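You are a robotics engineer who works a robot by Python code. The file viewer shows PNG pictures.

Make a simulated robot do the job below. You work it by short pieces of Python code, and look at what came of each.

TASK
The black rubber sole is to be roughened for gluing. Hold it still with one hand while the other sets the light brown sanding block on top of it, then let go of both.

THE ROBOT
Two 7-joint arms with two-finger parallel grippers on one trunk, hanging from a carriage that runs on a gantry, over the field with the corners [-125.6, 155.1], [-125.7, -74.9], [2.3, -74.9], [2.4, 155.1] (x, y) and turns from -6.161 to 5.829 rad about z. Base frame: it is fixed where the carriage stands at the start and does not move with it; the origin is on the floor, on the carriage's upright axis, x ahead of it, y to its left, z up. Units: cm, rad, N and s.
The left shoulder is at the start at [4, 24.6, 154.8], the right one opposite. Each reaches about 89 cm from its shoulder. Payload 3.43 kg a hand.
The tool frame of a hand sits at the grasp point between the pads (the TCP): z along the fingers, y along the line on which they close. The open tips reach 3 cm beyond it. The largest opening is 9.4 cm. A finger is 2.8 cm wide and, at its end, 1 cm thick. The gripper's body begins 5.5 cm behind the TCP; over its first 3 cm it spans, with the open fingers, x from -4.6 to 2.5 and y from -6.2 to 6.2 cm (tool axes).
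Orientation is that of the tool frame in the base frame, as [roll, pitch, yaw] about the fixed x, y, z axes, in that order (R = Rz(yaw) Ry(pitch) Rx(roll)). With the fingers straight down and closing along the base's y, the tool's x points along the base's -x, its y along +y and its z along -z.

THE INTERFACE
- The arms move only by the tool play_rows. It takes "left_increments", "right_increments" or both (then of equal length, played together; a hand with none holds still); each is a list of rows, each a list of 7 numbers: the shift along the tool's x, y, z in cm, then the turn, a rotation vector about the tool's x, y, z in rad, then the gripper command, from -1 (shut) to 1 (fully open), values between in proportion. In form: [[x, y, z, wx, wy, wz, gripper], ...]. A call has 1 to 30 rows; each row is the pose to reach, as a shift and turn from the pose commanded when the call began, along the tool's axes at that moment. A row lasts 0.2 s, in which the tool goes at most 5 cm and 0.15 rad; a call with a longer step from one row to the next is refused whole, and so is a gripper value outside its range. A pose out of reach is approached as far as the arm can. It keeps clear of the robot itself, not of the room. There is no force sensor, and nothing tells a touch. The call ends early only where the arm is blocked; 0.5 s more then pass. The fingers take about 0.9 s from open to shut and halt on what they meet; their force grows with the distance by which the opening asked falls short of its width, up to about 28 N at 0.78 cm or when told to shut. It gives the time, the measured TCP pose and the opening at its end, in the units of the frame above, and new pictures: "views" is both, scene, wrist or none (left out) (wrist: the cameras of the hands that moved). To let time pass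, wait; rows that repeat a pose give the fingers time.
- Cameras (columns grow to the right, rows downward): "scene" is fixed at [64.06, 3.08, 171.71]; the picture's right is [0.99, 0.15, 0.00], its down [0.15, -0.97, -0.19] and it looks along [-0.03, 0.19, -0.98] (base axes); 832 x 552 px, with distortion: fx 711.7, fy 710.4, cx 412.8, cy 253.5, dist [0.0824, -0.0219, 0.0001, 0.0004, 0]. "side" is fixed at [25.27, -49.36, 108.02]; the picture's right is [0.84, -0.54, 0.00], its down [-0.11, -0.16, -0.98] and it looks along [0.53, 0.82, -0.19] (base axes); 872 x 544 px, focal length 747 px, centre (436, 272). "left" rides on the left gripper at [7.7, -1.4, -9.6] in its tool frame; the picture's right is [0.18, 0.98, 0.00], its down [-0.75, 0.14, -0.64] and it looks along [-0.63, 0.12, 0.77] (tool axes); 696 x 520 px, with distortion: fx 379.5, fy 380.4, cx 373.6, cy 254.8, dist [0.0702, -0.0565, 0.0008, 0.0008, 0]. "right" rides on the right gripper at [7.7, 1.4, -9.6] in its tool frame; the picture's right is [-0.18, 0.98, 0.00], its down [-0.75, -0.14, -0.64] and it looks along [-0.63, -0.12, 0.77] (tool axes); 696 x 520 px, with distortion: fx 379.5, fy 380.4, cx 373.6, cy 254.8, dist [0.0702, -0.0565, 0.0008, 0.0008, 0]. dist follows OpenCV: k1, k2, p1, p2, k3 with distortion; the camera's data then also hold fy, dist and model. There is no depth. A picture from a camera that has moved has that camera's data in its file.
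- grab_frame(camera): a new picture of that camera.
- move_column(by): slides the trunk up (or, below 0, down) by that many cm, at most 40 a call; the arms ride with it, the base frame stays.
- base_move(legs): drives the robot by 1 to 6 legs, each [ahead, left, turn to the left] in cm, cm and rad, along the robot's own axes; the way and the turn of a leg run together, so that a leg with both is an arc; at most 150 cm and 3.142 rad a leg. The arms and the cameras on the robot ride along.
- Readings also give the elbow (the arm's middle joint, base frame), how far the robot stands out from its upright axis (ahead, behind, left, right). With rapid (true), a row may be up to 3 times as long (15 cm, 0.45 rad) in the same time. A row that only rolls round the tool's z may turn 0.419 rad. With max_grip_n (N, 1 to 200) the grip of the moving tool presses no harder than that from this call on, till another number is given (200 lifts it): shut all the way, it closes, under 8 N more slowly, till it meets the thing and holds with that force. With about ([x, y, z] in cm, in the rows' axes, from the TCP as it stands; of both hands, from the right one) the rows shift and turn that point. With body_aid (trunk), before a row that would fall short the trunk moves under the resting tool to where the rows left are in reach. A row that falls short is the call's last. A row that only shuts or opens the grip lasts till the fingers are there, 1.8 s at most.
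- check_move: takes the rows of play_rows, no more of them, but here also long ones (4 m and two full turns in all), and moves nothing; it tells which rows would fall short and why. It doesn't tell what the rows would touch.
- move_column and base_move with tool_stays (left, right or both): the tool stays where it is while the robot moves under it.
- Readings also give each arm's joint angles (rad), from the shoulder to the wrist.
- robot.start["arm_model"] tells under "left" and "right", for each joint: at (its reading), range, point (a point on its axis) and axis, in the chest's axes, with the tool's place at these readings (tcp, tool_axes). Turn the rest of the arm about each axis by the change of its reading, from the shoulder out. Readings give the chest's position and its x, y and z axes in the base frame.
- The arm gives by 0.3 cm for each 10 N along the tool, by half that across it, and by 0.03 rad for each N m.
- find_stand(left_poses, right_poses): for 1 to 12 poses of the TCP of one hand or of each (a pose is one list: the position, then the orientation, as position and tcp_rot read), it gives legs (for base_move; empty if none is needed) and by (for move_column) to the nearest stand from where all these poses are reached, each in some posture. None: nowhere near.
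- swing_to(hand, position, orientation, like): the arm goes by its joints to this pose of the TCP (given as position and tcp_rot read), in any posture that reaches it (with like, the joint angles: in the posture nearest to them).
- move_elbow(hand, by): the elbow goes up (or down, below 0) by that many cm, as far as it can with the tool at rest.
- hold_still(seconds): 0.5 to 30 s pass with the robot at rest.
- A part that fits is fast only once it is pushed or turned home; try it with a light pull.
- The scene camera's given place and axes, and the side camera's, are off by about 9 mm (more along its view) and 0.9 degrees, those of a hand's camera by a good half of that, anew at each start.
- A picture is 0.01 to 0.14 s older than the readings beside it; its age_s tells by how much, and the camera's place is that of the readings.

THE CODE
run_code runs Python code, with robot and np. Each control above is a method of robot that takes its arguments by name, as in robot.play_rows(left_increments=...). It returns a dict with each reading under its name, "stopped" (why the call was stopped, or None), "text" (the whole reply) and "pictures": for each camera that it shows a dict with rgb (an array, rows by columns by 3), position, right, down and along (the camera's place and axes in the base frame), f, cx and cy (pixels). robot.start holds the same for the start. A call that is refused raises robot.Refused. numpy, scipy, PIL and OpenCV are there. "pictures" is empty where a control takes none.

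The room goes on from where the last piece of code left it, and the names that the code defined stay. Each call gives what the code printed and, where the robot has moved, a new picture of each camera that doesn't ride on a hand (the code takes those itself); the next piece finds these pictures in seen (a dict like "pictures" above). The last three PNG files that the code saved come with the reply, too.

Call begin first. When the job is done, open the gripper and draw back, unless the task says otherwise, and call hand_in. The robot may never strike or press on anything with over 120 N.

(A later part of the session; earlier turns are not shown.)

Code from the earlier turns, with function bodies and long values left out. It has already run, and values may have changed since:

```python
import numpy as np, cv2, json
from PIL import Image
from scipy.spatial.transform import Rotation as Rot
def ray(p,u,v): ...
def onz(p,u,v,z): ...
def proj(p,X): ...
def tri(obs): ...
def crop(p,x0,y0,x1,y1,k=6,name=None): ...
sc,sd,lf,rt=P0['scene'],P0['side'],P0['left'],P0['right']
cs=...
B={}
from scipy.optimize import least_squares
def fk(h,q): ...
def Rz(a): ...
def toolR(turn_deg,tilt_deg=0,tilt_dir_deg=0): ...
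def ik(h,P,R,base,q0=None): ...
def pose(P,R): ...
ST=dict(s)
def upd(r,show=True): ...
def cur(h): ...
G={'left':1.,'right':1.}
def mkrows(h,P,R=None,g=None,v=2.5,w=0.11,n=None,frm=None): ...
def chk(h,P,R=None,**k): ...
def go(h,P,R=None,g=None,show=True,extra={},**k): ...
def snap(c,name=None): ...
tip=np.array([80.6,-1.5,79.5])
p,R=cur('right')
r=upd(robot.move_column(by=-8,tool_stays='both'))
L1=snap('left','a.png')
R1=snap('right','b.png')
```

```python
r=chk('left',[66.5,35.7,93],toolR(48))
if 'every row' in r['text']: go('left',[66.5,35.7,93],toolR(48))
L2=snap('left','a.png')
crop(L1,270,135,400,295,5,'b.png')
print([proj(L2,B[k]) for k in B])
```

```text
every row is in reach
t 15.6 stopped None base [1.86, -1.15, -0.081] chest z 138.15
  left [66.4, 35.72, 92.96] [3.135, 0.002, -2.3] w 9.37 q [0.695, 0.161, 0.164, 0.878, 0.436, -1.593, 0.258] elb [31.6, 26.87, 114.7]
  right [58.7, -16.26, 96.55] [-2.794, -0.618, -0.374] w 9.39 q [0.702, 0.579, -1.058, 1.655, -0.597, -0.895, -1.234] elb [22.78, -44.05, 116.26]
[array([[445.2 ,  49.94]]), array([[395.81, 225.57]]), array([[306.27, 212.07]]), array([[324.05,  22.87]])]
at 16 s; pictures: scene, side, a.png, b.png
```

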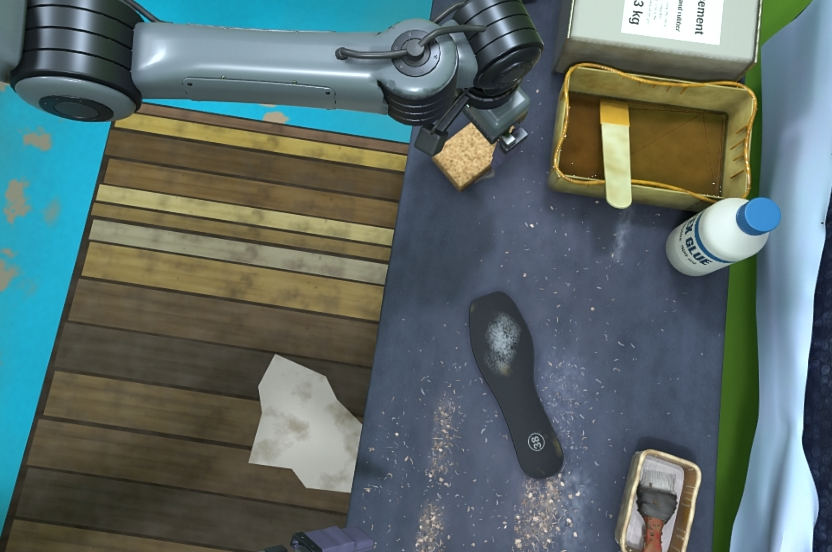

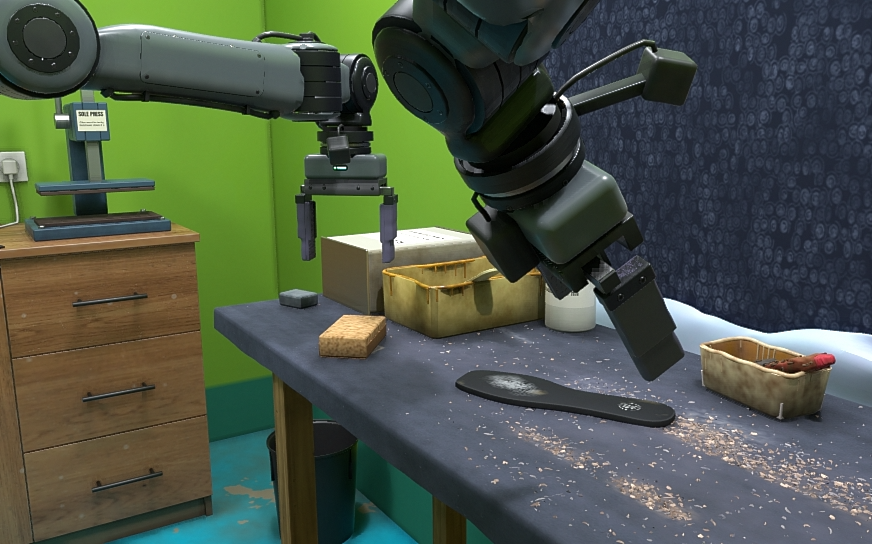

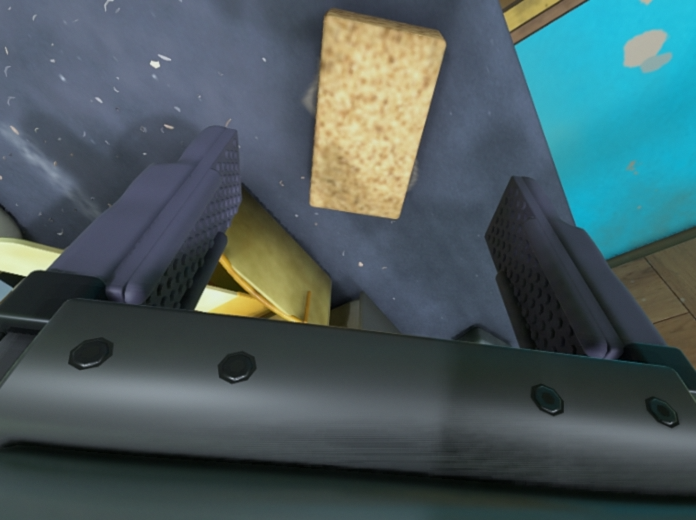

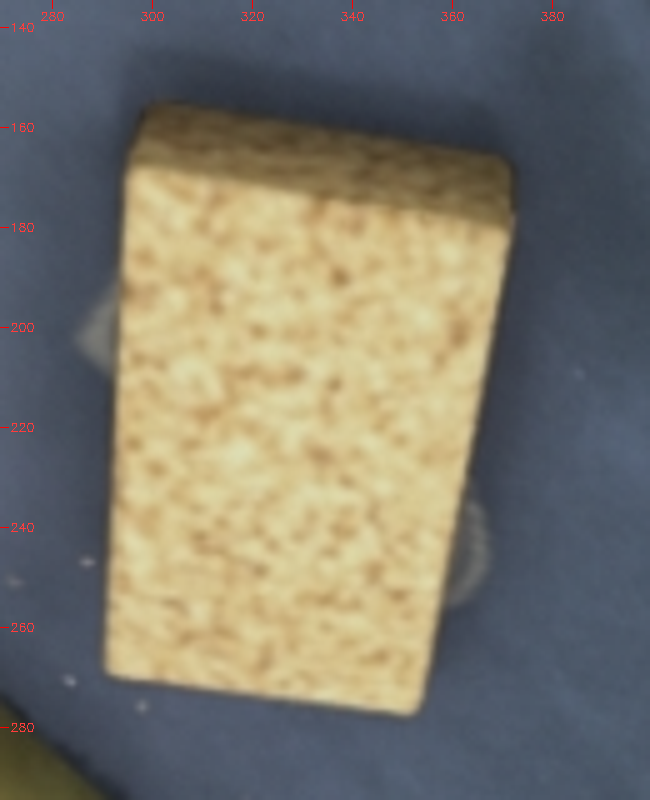

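```python
crop(L2,290,0,470,235,4,'a.png')
o1={'A':(372,180.5),'B':(353.5,277.5),'C':(290.5,269.5),'D':(295,168)}
o2={'A':(446,41),'B':(399,218.5),'C':(309.5,205.5),'D':(324.5,15)}
B2={}
for k in 'ABCD':
    X,e=tri([(lf,*cs[k][2]),(L1,*o1[k]),(L2,*o2[k])]);B2[k]=X;print(k,X,e, tri([(L1,*o1[k]),(L2,*o2[k])]))
for a,b in ['AB','BC','CD','DA']: d=B2[b]-B2[a];print(a,b,np.linalg.norm(d),np.degrees(np.arctan2(d[1],d[0])))
print(np.mean(list(B2.values()),0))
print('bottom',tri([(lf,372,139.5),(L1,372,166),(L2,440,30)]))
```

```text
A [61.45 35.12 80.14] [0.33, 0.08, 0.41] (array([61.31, 34.67, 80.91]), [0.18, 0.18])
B [68.96 43.71 79.82] [0.18, 0.14, 0.31] (array([68.42, 42.77, 81.01]), [0.15, 0.15])
C [73.92 39.59 79.61] [0.19, 0.14, 0.33] (array([72.81, 38.56, 81.36]), [0.12, 0.12])
D [66.17 30.97 80.02] [0.36, 0.09, 0.43] (array([65.82, 30.58, 81.12]), [0.14, 0.14])
A B 11.414794487664926 48.842623425172825
B C 6.454928511367039 -39.691561570065886
C D 11.598864917220292 -131.9790114989838
D A 6.284445874686452 138.7035684025216
[67.62 37.34 79.9 ]
bottom (array([61.42, 35.07, 77.7 ]), [0.36, 0.06, 0.42])
at 16 s; pictures: a.png
```

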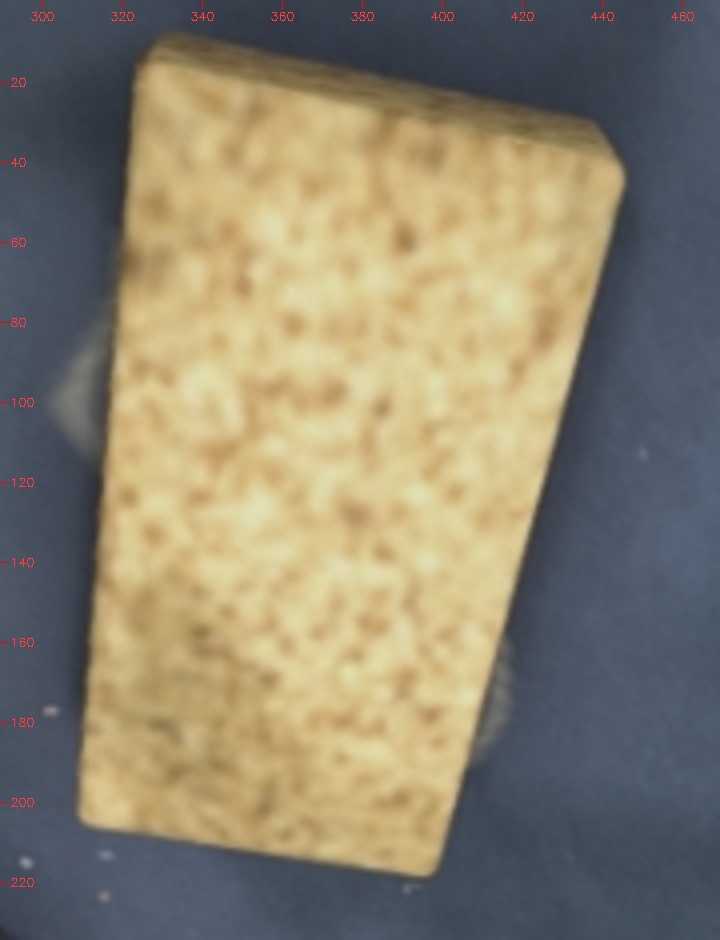

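```python
S2=dict(seen); T2={h:cur(h) for h in('left','right')}
crop(S2['side'],280,180,420,370,5,'a.png')
a=crop(L2,190,110,270,250,5);b=crop(L2,470,160,550,300,5);Image.fromarray(np.hstack([a,b])).save('b.png')
a=crop(R1,200,165,290,290,5);b=crop(R1,485,115,575,240,5);Image.fromarray(np.hstack([a,b])).save('c.png')
for h,p in(('left',L2),('right',R1)):
    P,R=T2[h]
    for y in(-4.69,4.69):
        for x in(-1.4,1.4):
            X=P+R@[x,y,3];print(h,x,y,proj(p,X),proj(S2['side'],X))
```

```text
left -1.4 -4.69 [[249.82 212.56]] [[384.88 266.82]]
left 1.4 -4.69 [[247.98 145.27]] [[379.87 271.02]]
left -1.4 4.69 [[477.29 247.55]] [[314.7  264.23]]
left 1.4 4.69 [[504.53 190.02]] [[307.77 268.3 ]]
right -1.4 -4.69 [[271.45 243.71]] [[559.66 315.24]]
right 1.4 -4.69 [[244.65 185.64]] [[590.99 291.42]]
right -1.4 4.69 [[499.44 208.76]] [[639.2  391.53]]
right 1.4 4.69 [[501.96 140.88]] [[675.59 363.5 ]]
at 16 s; pictures: a.png, b.png, c.png
```

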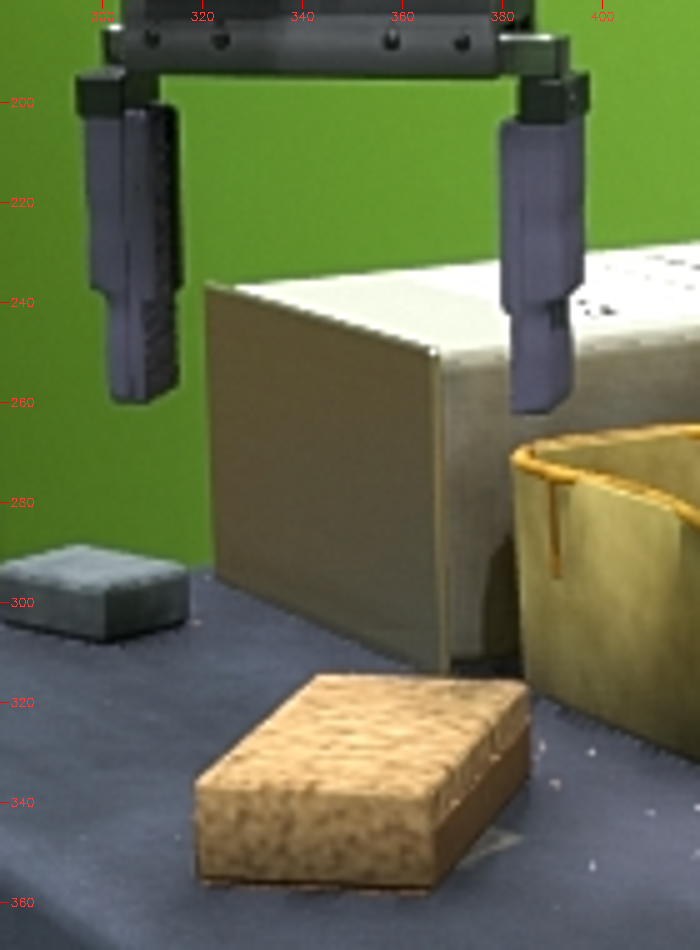

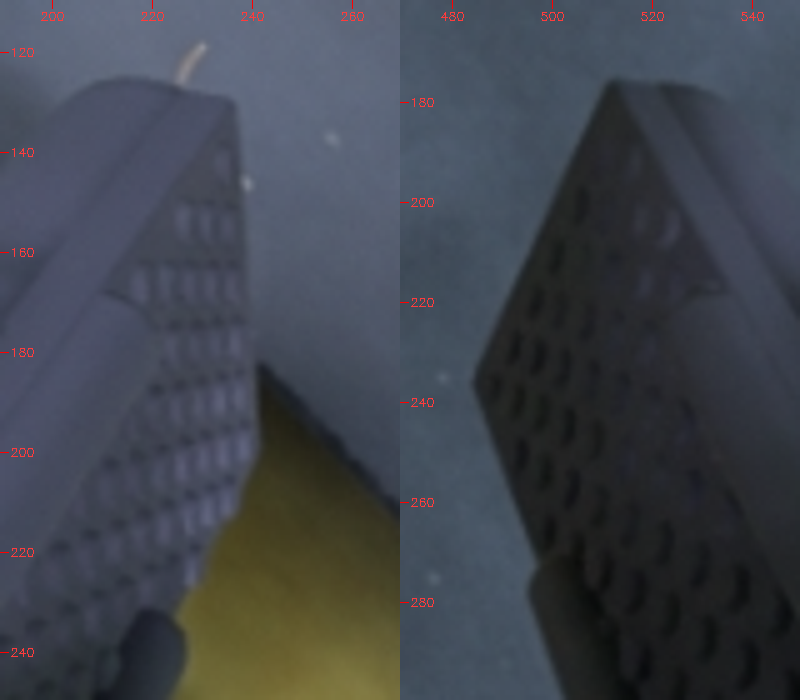

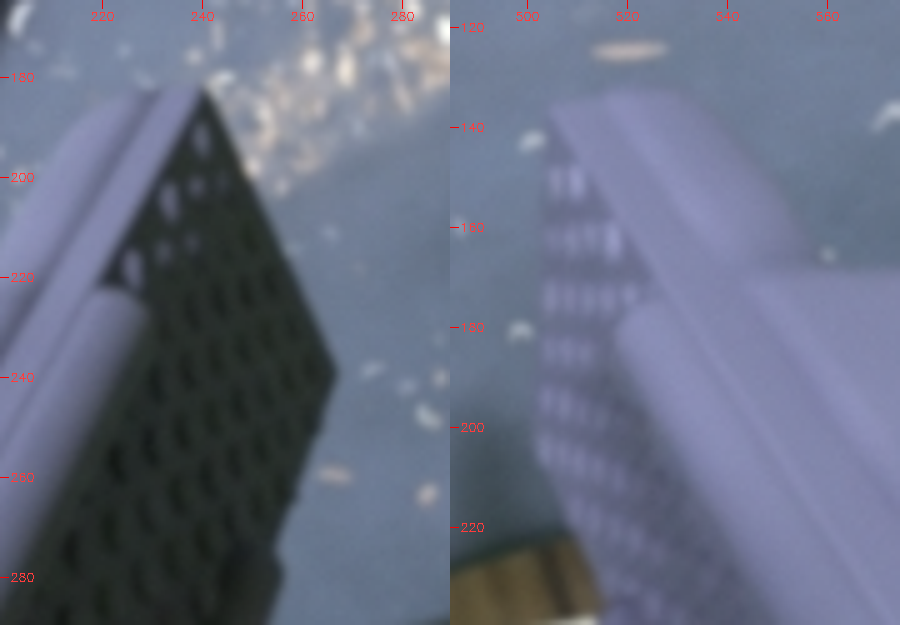

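```python
CN=['scene','side','left','right']
def corr(p,c,x):
    i=CN.index(c);d=x[6*i:6*i+6]
    M=np.stack([p['right'],p['down'],p['along']],1)
    u,_,vt=np.linalg.svd(M);M=u@vt
    M2=M@Rot.from_rotvec(d[3:]).as_matrix()
    q=dict(p);q['position']=p['position']+M@d[:3];q['right'],q['down'],q['along']=M2.T
    return q
OBS=[];KN=[]
for k in 'ABCD':
    OBS+=[(k,'scene',sc,cs[k][0]),(k,'side',sd,cs[k][1]),(k,'left',lf,cs[k][2]),(k,'left',L1,o1[k]),(k,'left',L2,o2[k])]
OBS+=[('38','scene',sc,(535.7,441.3)),('38','side',sd,(629,406)),('38','right',rt,(486.7,281.3)),('38','left',lf,(62,236.8)),('38','right',R1,(222.5,61.5))]
OBS+=[('toe','scene',sc,(472,306)),('toe','side',sd,(461,382)),('toe','right',rt,(639,192.5))]
OBS+=[('Ab','side',sd,(319,356.5)),('Ab','left',lf,(372,139.5)),('Ab','left',L1,(372,166)),('Ab','left',L2,(440,30))]
P,R=T2['left']
for (x,y),uv in {(-1.4,-4.69):(241.5,199),(1.4,-4.69):(236.5,129.5),(-1.4,4.69):(484,236),(1.4,4.69):(512,175.5)}.items(): KN.append((P+R@[x,y,3],'left',L2,uv,2))
for (x,y),uv in {(1.4,-4.69):(381.7,262.3),(1.4,4.69):(308.5,260.3),(-1.4,4.69):(315.2,256.5)}.items(): KN.append((P+R@[x,y,3],'side',sd,uv,1.2))
P,R=T2['right']
for (x,y),uv in {(-1.4,-4.69):(267,239.5),(1.4,-4.69):(240.5,182),(-1.4,4.69):(502,204),(1.4,4.69):(504,135.5)}.items(): KN.append((P+R@[x,y,3],'right',R1,uv,2))
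def BA():
    names=sorted({o[0] for o in OBS})
    X0=[tri([(o[2],*o[3]) for o in OBS if o[0]==n])[0] for n in names]
    sig=np.array(([.6,.6,.9]+[.011]*3)*2+([.3,.3,.4]+[.007]*3)*2)
    def f(x):
        r=list(x[:24]/sig);X=x[24:].reshape(-1,3)
        for n,c,p,uv in OBS: r+=list((proj(corr(p,c,x),X[names.index(n)])[0]-uv)/(1.0 if c in('scene','side') else 2.0))
        for Xk,c,p,uv,sg in KN: r+=list((proj(corr(p,c,x),Xk)[0]-uv)/sg)
        return np.array(r)
    r=least_squares(f,np.r_[np.zeros(24),np.ravel(X0)],x_scale='jac')
    cov=np.linalg.inv(r.jac.T@r.jac);sdv=np.sqrt(np.diag(cov))
    print('rms',np.sqrt(np.mean(r.fun**2)),'max',np.abs(r.fun).max())
    for i,c in enumerate(CN): print(c,r.x[6*i:6*i+3],np.degrees(r.x[6*i+3:6*i+6]))
    PT={n:r.x[24+3*i:27+3*i] for i,n in enumerate(names)}
    for i,n in enumerate(names): print(n,PT[n],'+-',sdv[24+3*i:27+3*i])
    return r.x[:24],PT
CX,PT=BA()
for a,b in ['AB','BC','CD','DA']: d=PT[b]-PT[a];print(a,b,np.linalg.norm(d),np.degrees(np.arctan2(d[1],d[0])))
BC=np.mean([PT[k] for k in 'ABCD'],0);print(BC)
```

```text
rms 0.5350822188690689 max 2.057623076723334
scene [ 0.09 -0.19  0.47] [ 0.45  0.   -0.38]
side [-0.2   0.42 -0.17] [-0.46  0.05  0.56]
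left [0.22 0.45 0.82] [ 0.36 -0.79  0.39]
right [0.07 0.19 0.3 ] [ 0.31 -0.1  -0.08]
38 [80.26  0.26 78.63] +- [0.19 0.14 0.22]
A [61.77 35.22 80.58] +- [0.08 0.1  0.16]
Ab [61.73 35.22 77.97] +- [0.09 0.11 0.17]
B [69.01 43.24 80.59] +- [0.11 0.16 0.19]
C [73.54 39.18 80.57] +- [0.12 0.14 0.19]
D [66.26 31.14 80.52] +- [0.08 0.09 0.16]
toe [70.15 15.78 78.63] +- [0.15 0.16 0.19]
A B 10.811097273506068 47.95266836164626
B C 6.088725866835754 -41.853661735026385
C D 10.852399119284575 -132.15514564921926
D A 6.0686243205980555 137.75861150378324
[67.64 37.19 80.56]
at 16 s; pictures: none, as the robot has not moved
```

```python
go('left',[BC[0],BC[1],90],toolR(47.9),show=False)
r=upd(robot.move_column(by=-7,tool_stays='both'),False)
print([l for l in r['text'].split('\n') if 'reach' in l or 'short' in l])
r=chk('left',[BC[0],BC[1],81.7],toolR(47.9))
go('left',[BC[0],BC[1],85],toolR(47.9),v=1.5)
L3=snap('left');a=L3['rgb'].copy()
for k in 'ABCD':
    u=proj(corr(L3,'left',CX),PT[k])[0];cv2.circle(a,tuple(int(round(t)) for t in u),4,(255,0,0),1)
Image.fromarray(a).save('a.png')
```

```text
[]
every row is in reach
t 19.3 stopped None base [1.87, -1.15, -0.081] chest z 131.02
  left [67.73, 37.18, 85.11] [-3.141, -0.004, -2.308] w 9.37 q [0.771, 0.175, 0.211, 0.728, 0.382, -1.513, 0.26] elb [33.73, 27.81, 109.51]
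  right [58.73, -16.41, 96.56] [-2.793, -0.618, -0.375] w 9.39 q [0.744, 0.555, -0.89, 1.756, -0.955, -0.967, -1.021] elb [24.13, -43.32, 110.14]
at 19 s; pictures: scene, side, a.png
```

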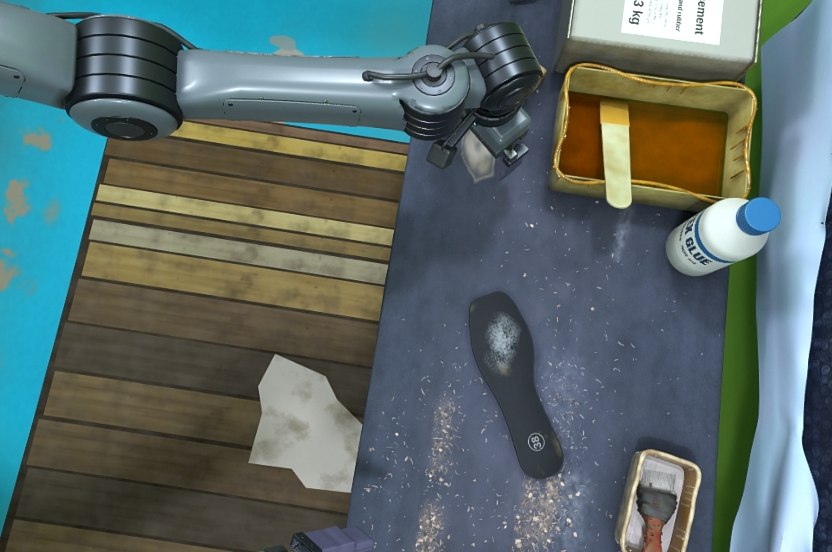

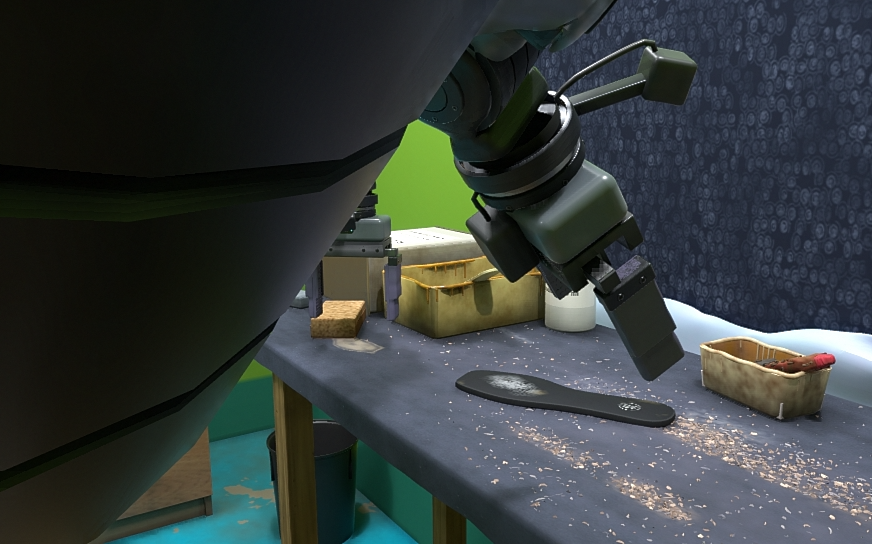

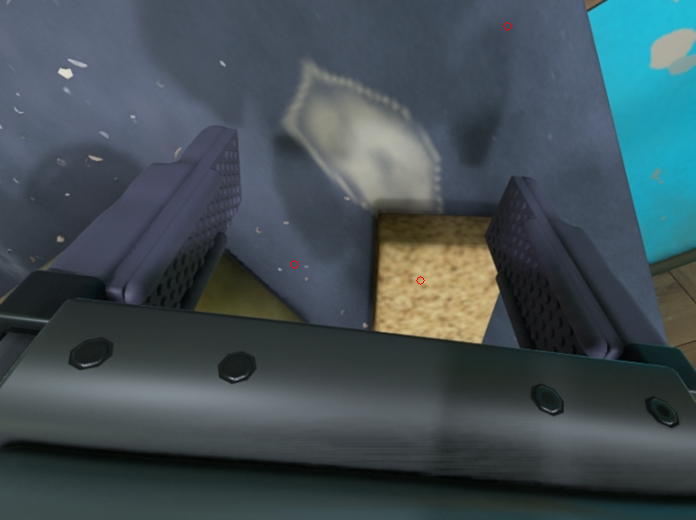

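```python
go('left',[65,34,92],toolR(47.9),v=1.5,show=False)
p,R=cur('right')
r=chk('right',[67,-7,93],toolR(185,40,10))
q,e=ik('right',[67,-7,93],toolR(185,40,10),(1.9,-1,-.08,131),ST['right_joint angles']);print(q,e,Rz(-.08)@fk('right',q)[2][3]+[1.9,-1,131])
if 'every row' in r['text']: go('right',[67,-7,93],toolR(185,40,10))
L4=snap('left','a.png');R2=snap('right','b.png')
```

```text
every row is in reach
[ 0.98  0.27 -1.2   1.28 -0.69 -0.85 -1.45] 2.4938880059773382e-05 [ 31.72 -34.41 113.36]
t 22.8 stopped None base [1.87, -1.15, -0.081] chest z 131.02
  left [64.93, 33.83, 91.93] [-3.139, 0.0, -2.308] w 9.37 q [0.627, 0.188, 0.063, 1.15, 0.492, -1.819, 0.274] elb [30.21, 27.9, 105.97]
  right [67.04, -6.96, 93.06] [-3.081, -0.693, 0.065] w 9.39 q [0.976, 0.26, -1.187, 1.272, -0.691, -0.866, -1.461] elb [32.04, -33.84, 113.52]
at 23 s; pictures: scene, side, a.png, b.png
```

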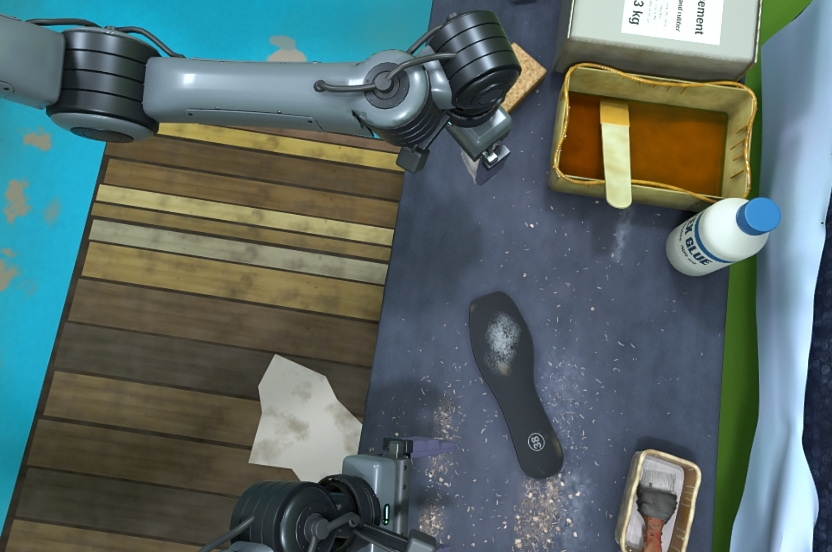

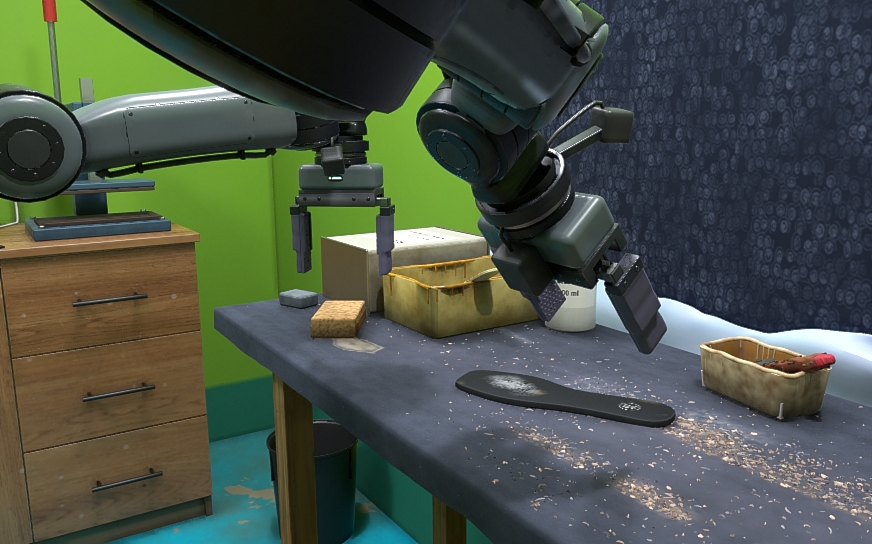

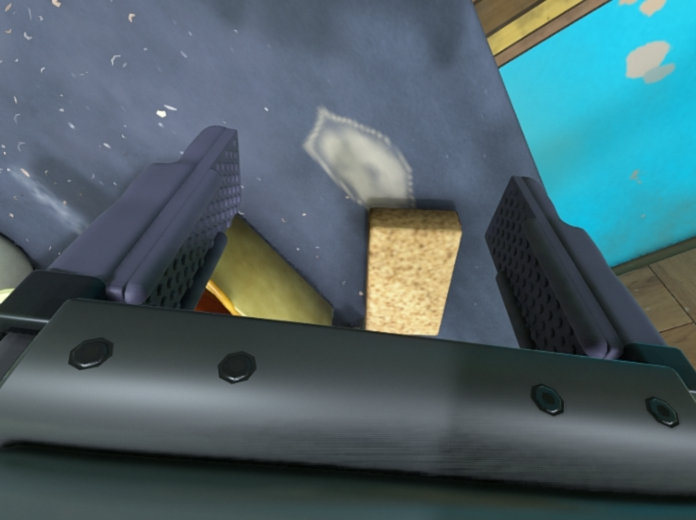

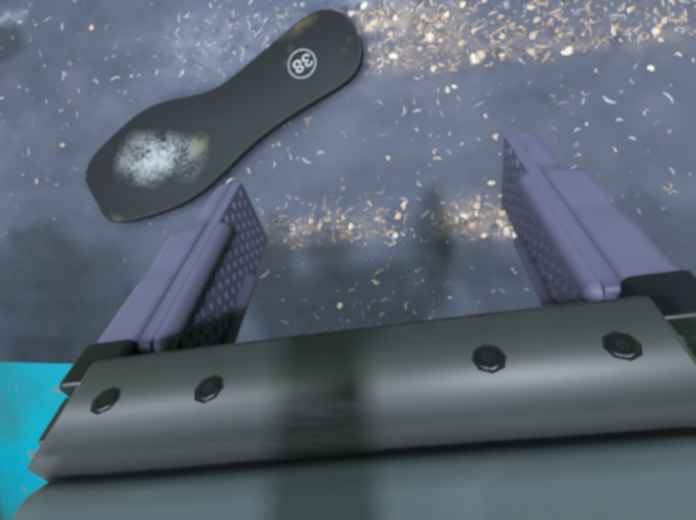

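```python
S4=dict(seen)
crop(S4['side'],270,220,450,360,5,'a.png')
crop(S4['scene'],470,0,640,200,4,'b.png')
crop(L4,340,190,490,350,5,'c.png')
L4c=corr(L4,'left',CX);scc=corr(sc,'scene',CX);sdc=corr(sd,'side',CX)
for uv in [(369,227),(461.5,230),(437,335),(366,329)]: print(uv,onz(L4c,*uv,80.56))
for uv in [(516,42),(546,70)]: print(uv,onz(scc,*uv,80.56))
print('tray rim corner',tri([(scc,570,66),(sdc,384,271)]))
print('box top near corner',tri([(scc,571,36),(sdc,366.5,250)]))
for uv in [(556,70),(549,180)]: print(uv,onz(scc,*uv,77.9))
for uv in [(323,295),(367,315),(385,322),(434,338)]: print(uv,onz(sdc,*uv,77.9))
```

```text
(369, 227) [69.35 40.09 80.56]
(461.5, 230) [64.28 43.54 80.56]
(437, 335) [70.51 52.51 80.56]
(366, 329) [75.2  48.72 80.56]
(516, 42) [70.84 52.59 80.56]
(546, 70) [75.39 49.14 80.56]
tray rim corner (array([78.  , 47.75, 85.04]), [0.22, 0.22])
box top near corner (array([76.9 , 50.44, 87.95]), [0.1, 0.1])
(556, 70) [77.1  50.69 77.9 ]
(549, 180) [78.1  34.66 77.9 ]
(323, 295) [76.35 66.25 77.9 ]
(367, 315) [76.36 50.06 77.9 ]
(385, 322) [76.68 44.94 77.9 ]
(434, 338) [78.22 33.86 77.9 ]
at 23 s; pictures: a.png, b.png, c.png
```

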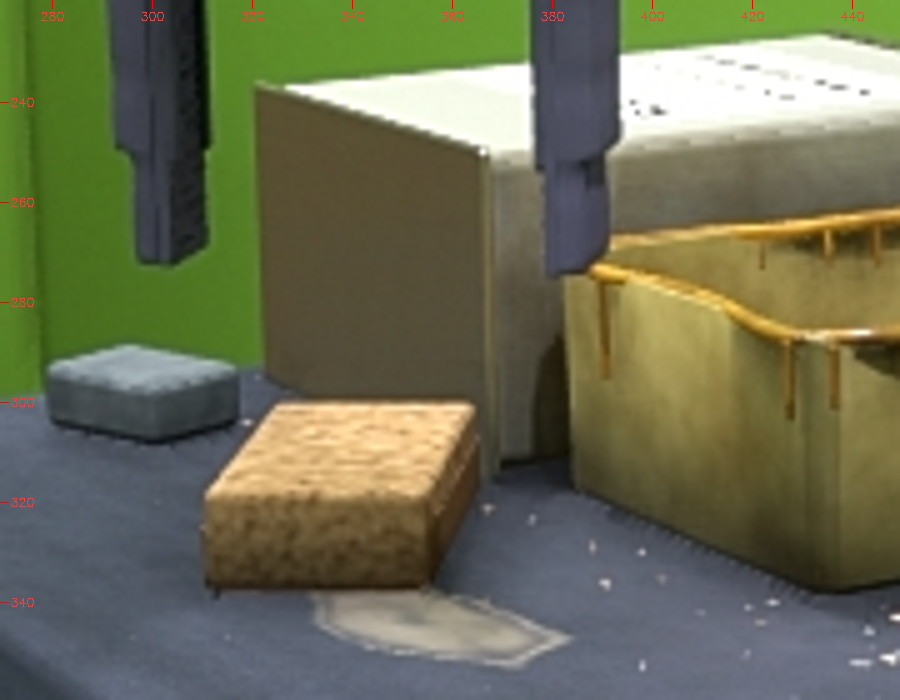

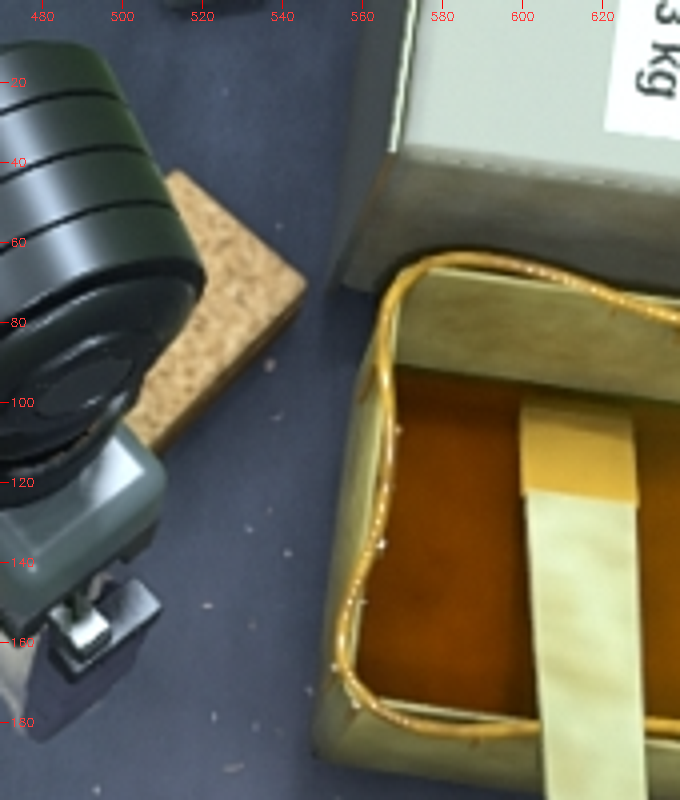

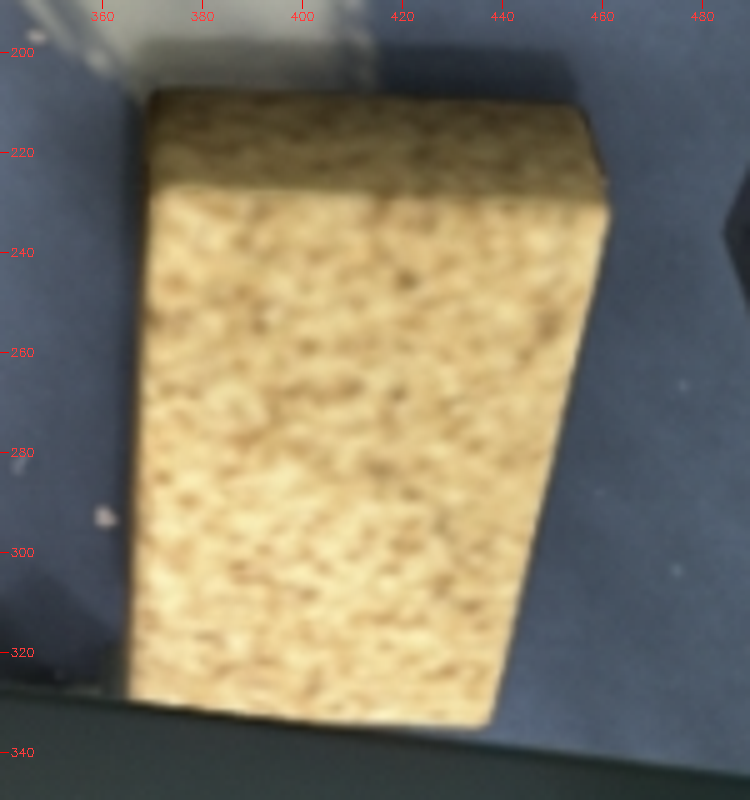

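```python
BC=np.array([69.9,46.3,80.56]);BA_=55.5
ax=np.array([np.cos(np.radians(BA_)),np.sin(np.radians(BA_)),0])
GP=BC-0.8*ax
r=chk('left',[GP[0],GP[1],91],toolR(BA_))
if 'every row' in r['text']:
    go('left',[GP[0],GP[1],91],toolR(BA_),g=0.78,show=False)
    r=upd(robot.move_column(by=-10,tool_stays='both'))
    print([l for l in r['text'].split('\n') if 'reach' in l or 'short' in l])
    chk('left',[GP[0],GP[1],81.7],toolR(BA_))
def showblock(p,name):
    a=p['rgb'].copy();n=np.array([-ax[1],ax[0],0])
    for i in(-1,1):
        for j in(-1,1):
            u=proj(corr(p,'left',CX),BC+i*5.42*ax+j*3.04*n)[0];cv2.circle(a,tuple(int(round(t)) for t in u),4,(255,0,0),1)
    Image.fromarray(a).save(name)
L5=snap('left');showblock(L5,'a.png')
```

```text
every row is in reach
t 26.5 stopped None base [1.87, -1.15, -0.081] chest z 121.2
  left [69.48, 45.79, 91.11] [-3.139, 0.006, -2.167] w 8.44 q [0.953, 0.354, 0.127, 0.789, 0.436, -1.796, 0.267] elb [36.3, 33.34, 105.5]
  right [66.94, -6.8, 93.07] [-3.076, -0.696, 0.06] w 9.39 q [1.035, 0.229, -0.969, 1.365, -1.049, -0.977, -1.302] elb [33.12, -33.7, 105.53]
[]
every row is in reach
at 26 s; pictures: scene, side, a.png
```

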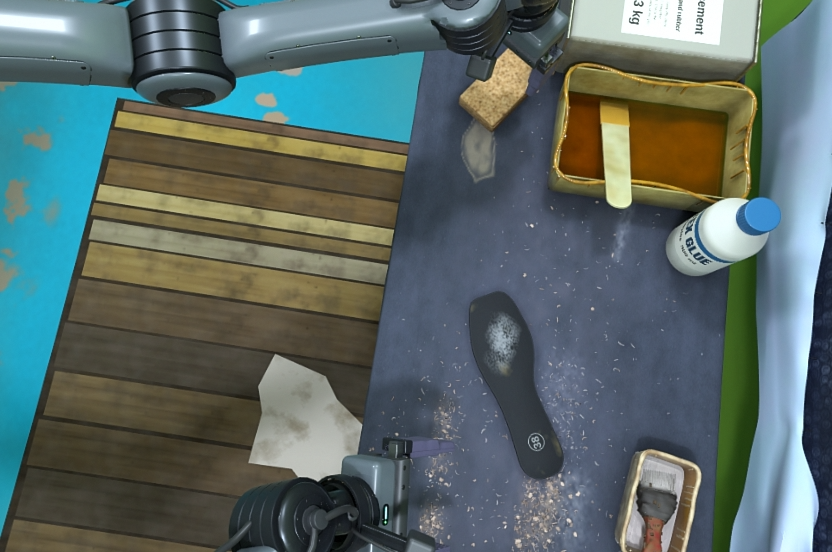

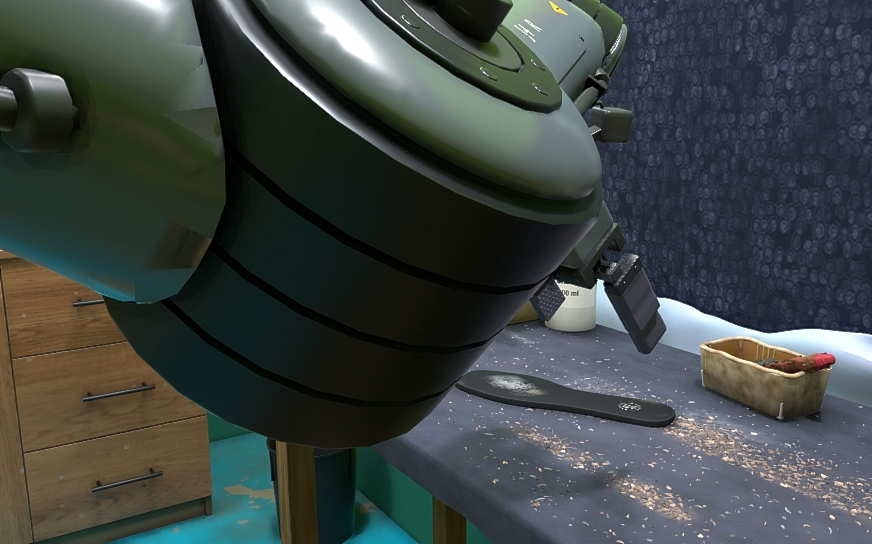

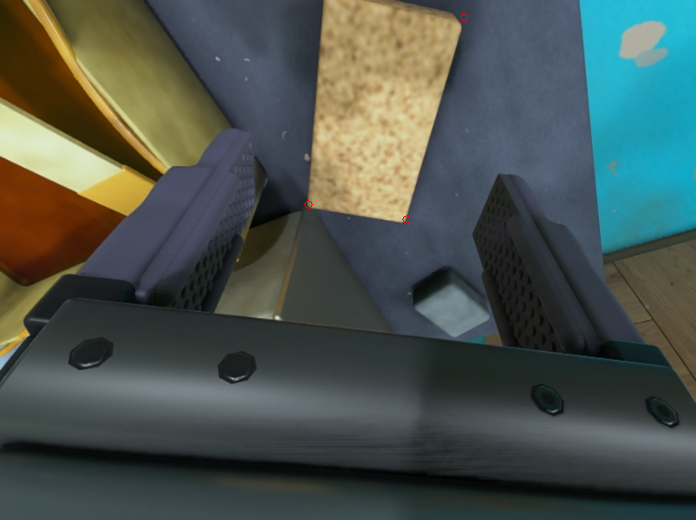

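```python
go('left',[GP[0],GP[1],84.6],toolR(BA_),v=1.0)
L6=snap('left');showblock(L6,'a.png')
```

```text
t 28.4 stopped None base [1.87, -1.15, -0.081] chest z 121.2
  left [69.33, 45.55, 84.54] [3.137, 0.0, -2.176] w 8.44 q [0.937, 0.321, 0.197, 0.646, 0.4, -1.627, 0.272] elb [36.43, 31.88, 104.96]
  right [67.11, -6.77, 92.85] [-3.076, -0.694, 0.06] w 9.39 q [1.033, 0.229, -0.97, 1.365, -1.047, -0.977, -1.302] elb [33.12, -33.7, 105.53]
at 28 s; pictures: scene, side, a.png
```

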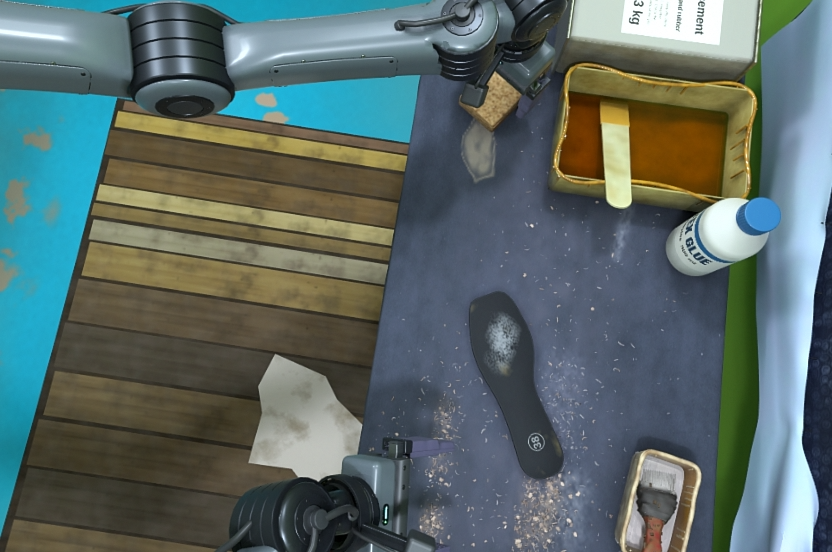

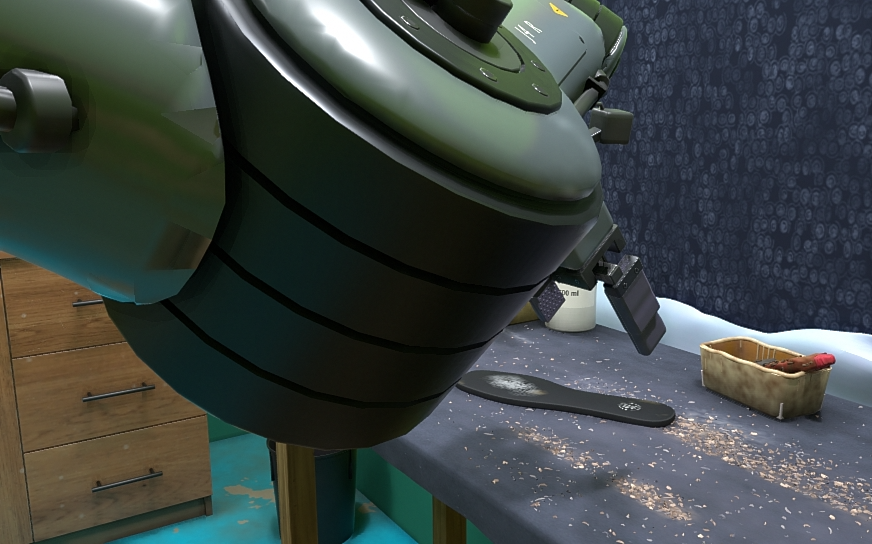

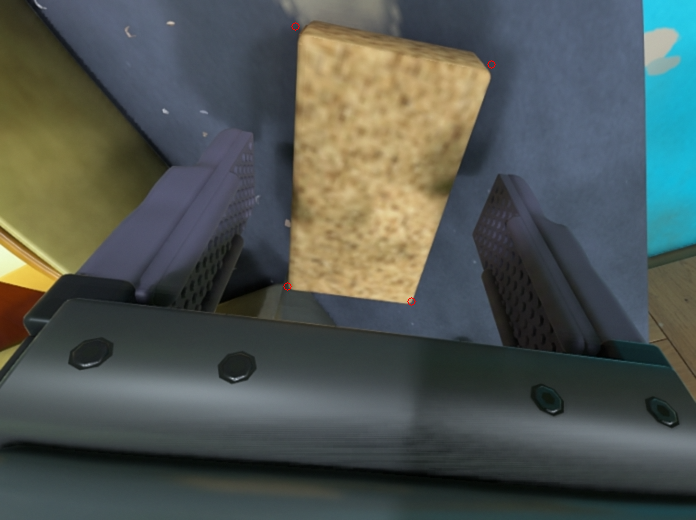

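```python
go('left',[GP[0],GP[1],81.7],toolR(BA_),v=0.8)
L7=snap('left');showblock(L7,'a.png')
G['left']=-1
upd(robot.play_rows(left_increments=[[0,0,0,0,0,0,-1]]*4,max_grip_n=16))
GZ=cur('left')
L8=snap('left');showblock(L8,'b.png')
```

```text
t 30.1 stopped None base [1.87, -1.15, -0.081] chest z 120.89
  left [69.5, 45.65, 81.65] [3.141, -0.003, -2.17] w 8.44 q [0.969, 0.321, 0.234, 0.525, 0.354, -1.529, 0.304] elb [36.51, 32.19, 105.11]
  right [67.13, -6.76, 92.86] [-3.076, -0.694, 0.06] w 9.39 q [1.037, 0.227, -0.963, 1.365, -1.059, -0.979, -1.297] elb [33.28, -33.2, 105.3]
t 32.2 stopped None base [1.87, -1.15, -0.081] chest z 120.89
  left [69.49, 45.63, 81.62] [3.141, -0.003, -2.17] w 6.12 q [0.969, 0.321, 0.232, 0.524, 0.354, -1.529, 0.304] elb [36.51, 32.19, 105.11]
  right [67.11, -6.78, 92.85] [-3.076, -0.694, 0.06] w 9.39 q [1.037, 0.227, -0.963, 1.365, -1.059, -0.979, -1.297] elb [33.28, -33.2, 105.3]
at 32 s; pictures: scene, side, a.png, b.png
```

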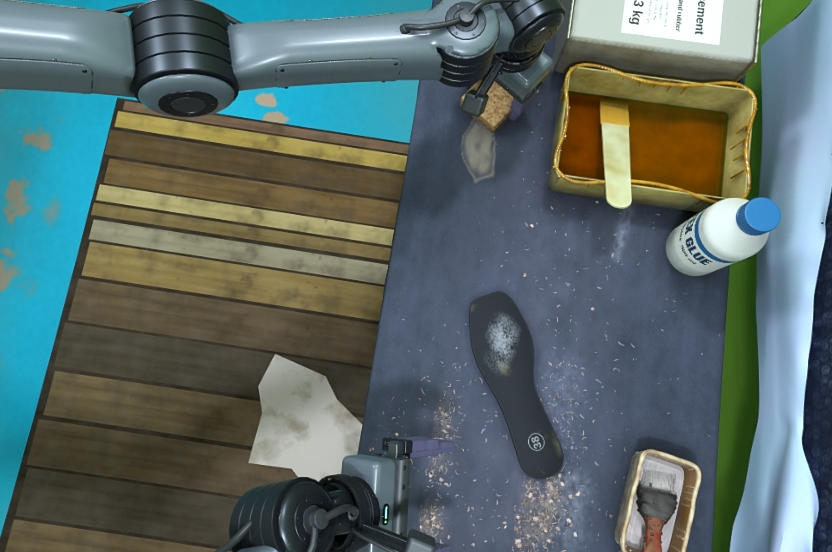

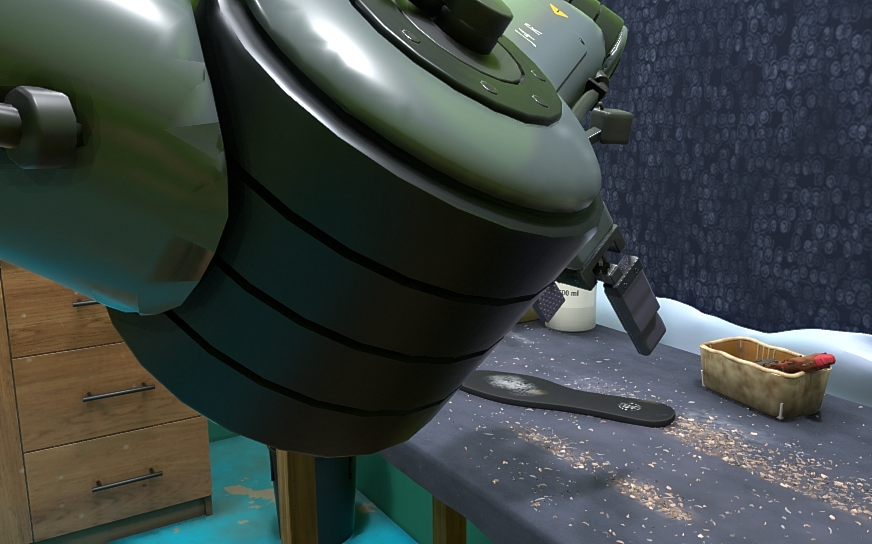

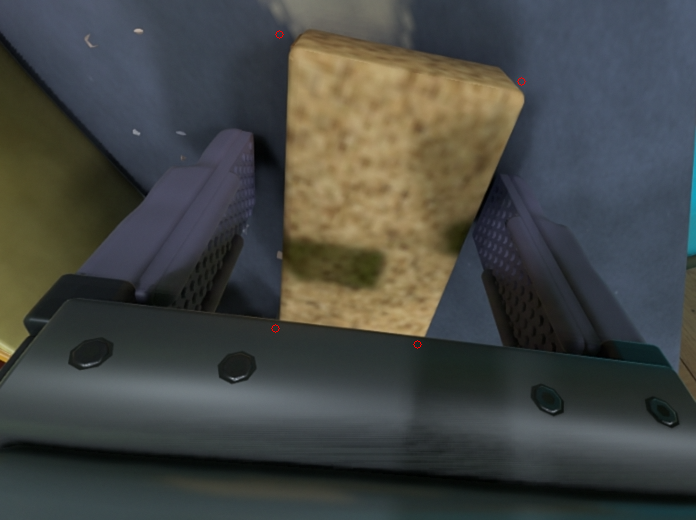

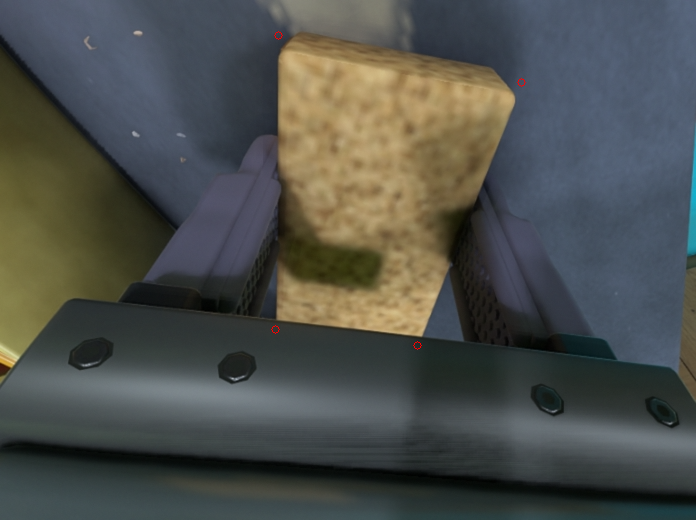

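```python
go('left',[GP[0]-.3,GP[1]-.3,85.5],toolR(BA_),v=1.0,show=False)
for P,Rr in (([68.5,34,85.5],toolR(BA_)),([71.5,25,85.5],toolR(40)),([71.5,25,85.5],toolR(-65))):
    r=chk('left',P,Rr)
    if 'every row' not in r['text']: break
    go('left',P,Rr,v=2,w=.1,show=False)
upd(ST)
L9=snap('left','a.png')
```

```text
every row is in reach
every row is in reach
every row is in reach
t 40.7 stopped None base [1.87, -1.15, -0.081] chest z 120.89
  left [71.67, 25.2, 85.54] [-3.141, -0.001, 2.004] w 6.12 q [0.89, 0.098, 0.168, 0.829, -0.435, -1.738, -0.81] elb [35.9, 24.6, 101.89]
  right [67.11, -6.78, 92.84] [-3.078, -0.692, 0.061] w 9.39 q [1.037, 0.227, -0.963, 1.365, -1.059, -0.979, -1.297] elb [33.28, -33.2, 105.3]
at 41 s; pictures: scene, side, a.png
```

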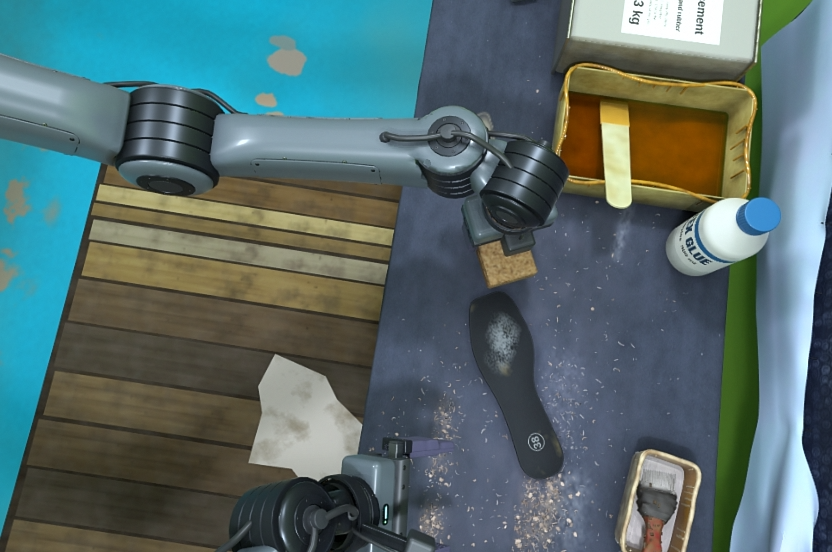

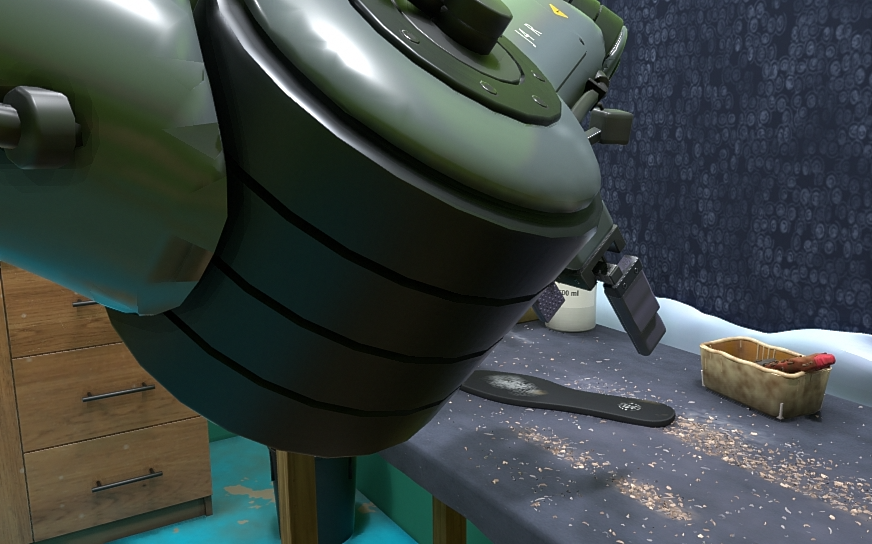

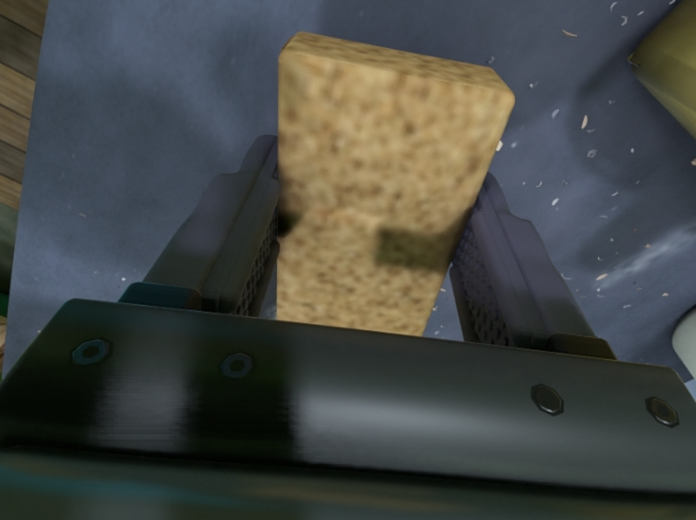

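```python
OBS+=[('38','right',R2,(302,63.5)),('toe','right',R2,(117,217))]
CX,PT=BA()
scc=corr(sc,'scene',CX)
def outline(rgb,box,seed):
    g=cv2.GaussianBlur(rgb,(3,3),0).astype(int)
    m=((g[...,2]<85)&(g[...,2]-g[...,0]<24)).astype(np.uint8)
    mm=np.zeros_like(m);x0,y0,x1,y1=box;mm[y0:y1,x0:x1]=m[y0:y1,x0:x1]
    mm=cv2.morphologyEx(mm,cv2.MORPH_OPEN,np.ones((3,3),np.uint8))
    cn=cv2.findContours(mm,cv2.RETR_EXTERNAL,cv2.CHAIN_APPROX_NONE)[0]
    return max(cn,key=cv2.contourArea)[:,0]
cn=outline(sc['rgb'],(455,280,580,490),None)
ZS=78.63
OL=np.array([onz(scc,u,v,ZS) for u,v in cn.astype(float)])
def topview(extra=[],name='a.png'):
    k=25;im=np.full((900,700,3),255,np.uint8)
    f=lambda P:(int((P[0]-62)*k),int((24-P[1])*k))
    for x in range(62,90,2): cv2.line(im,f((x,24)),f((x,-12)),(225,225,225));cv2.putText(im,str(x),f((x,23)),0,.4,(0,0,0))
    for y in range(-10,24,2): cv2.line(im,f((62,y)),f((90,y)),(225,225,225));cv2.putText(im,str(y),f((62,y)),0,.4,(0,0,0))
    cv2.polylines(im,[np.array([f(p) for p in OL])],True,(0,0,0),2)
    for e in extra: cv2.polylines(im,[np.array([f(p) for p in e])],True,(255,0,0),2)
    Image.fromarray(im).save(name)
def rect(c,deg,a,b):
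    u=np.array([np.cos(np.radians(deg)),np.sin(np.radians(deg))]);n=np.array([-u[1],u[0]])
    return [np.array(c[:2])+i*a*u+j*b*n for i,j in((1,1),(1,-1),(-1,-1),(-1,1))]
topview([rect([74.9,10.5],114,5.42,3.05),rect([81,-1.4],118,1,.2)])
ccc=outline(sc['rgb'],(455,280,580,490),None)
```

```text
rms 0.5305738143732175 max 2.065769611762039
scene [ 0.1  -0.18  0.43] [ 0.44  0.01 -0.45]
side [-0.15  0.43 -0.26] [-0.45  0.04  0.53]
left [0.22 0.45 0.83] [ 0.36 -0.78  0.37]
right [0.08 0.18 0.28] [ 0.27 -0.15 -0.1 ]
38 [80.32  0.26 78.61] +- [0.17 0.12 0.22]
A [61.77 35.22 80.56] +- [0.08 0.1  0.16]
Ab [61.74 35.22 77.95] +- [0.09 0.11 0.17]
B [69.01 43.25 80.58] +- [0.11 0.16 0.19]
C [73.55 39.19 80.56] +- [0.12 0.14 0.19]
D [66.27 31.14 80.5 ] +- [0.08 0.09 0.15]
toe [70.21 15.78 78.59] +- [0.12 0.15 0.18]
at 41 s; pictures: a.png
```

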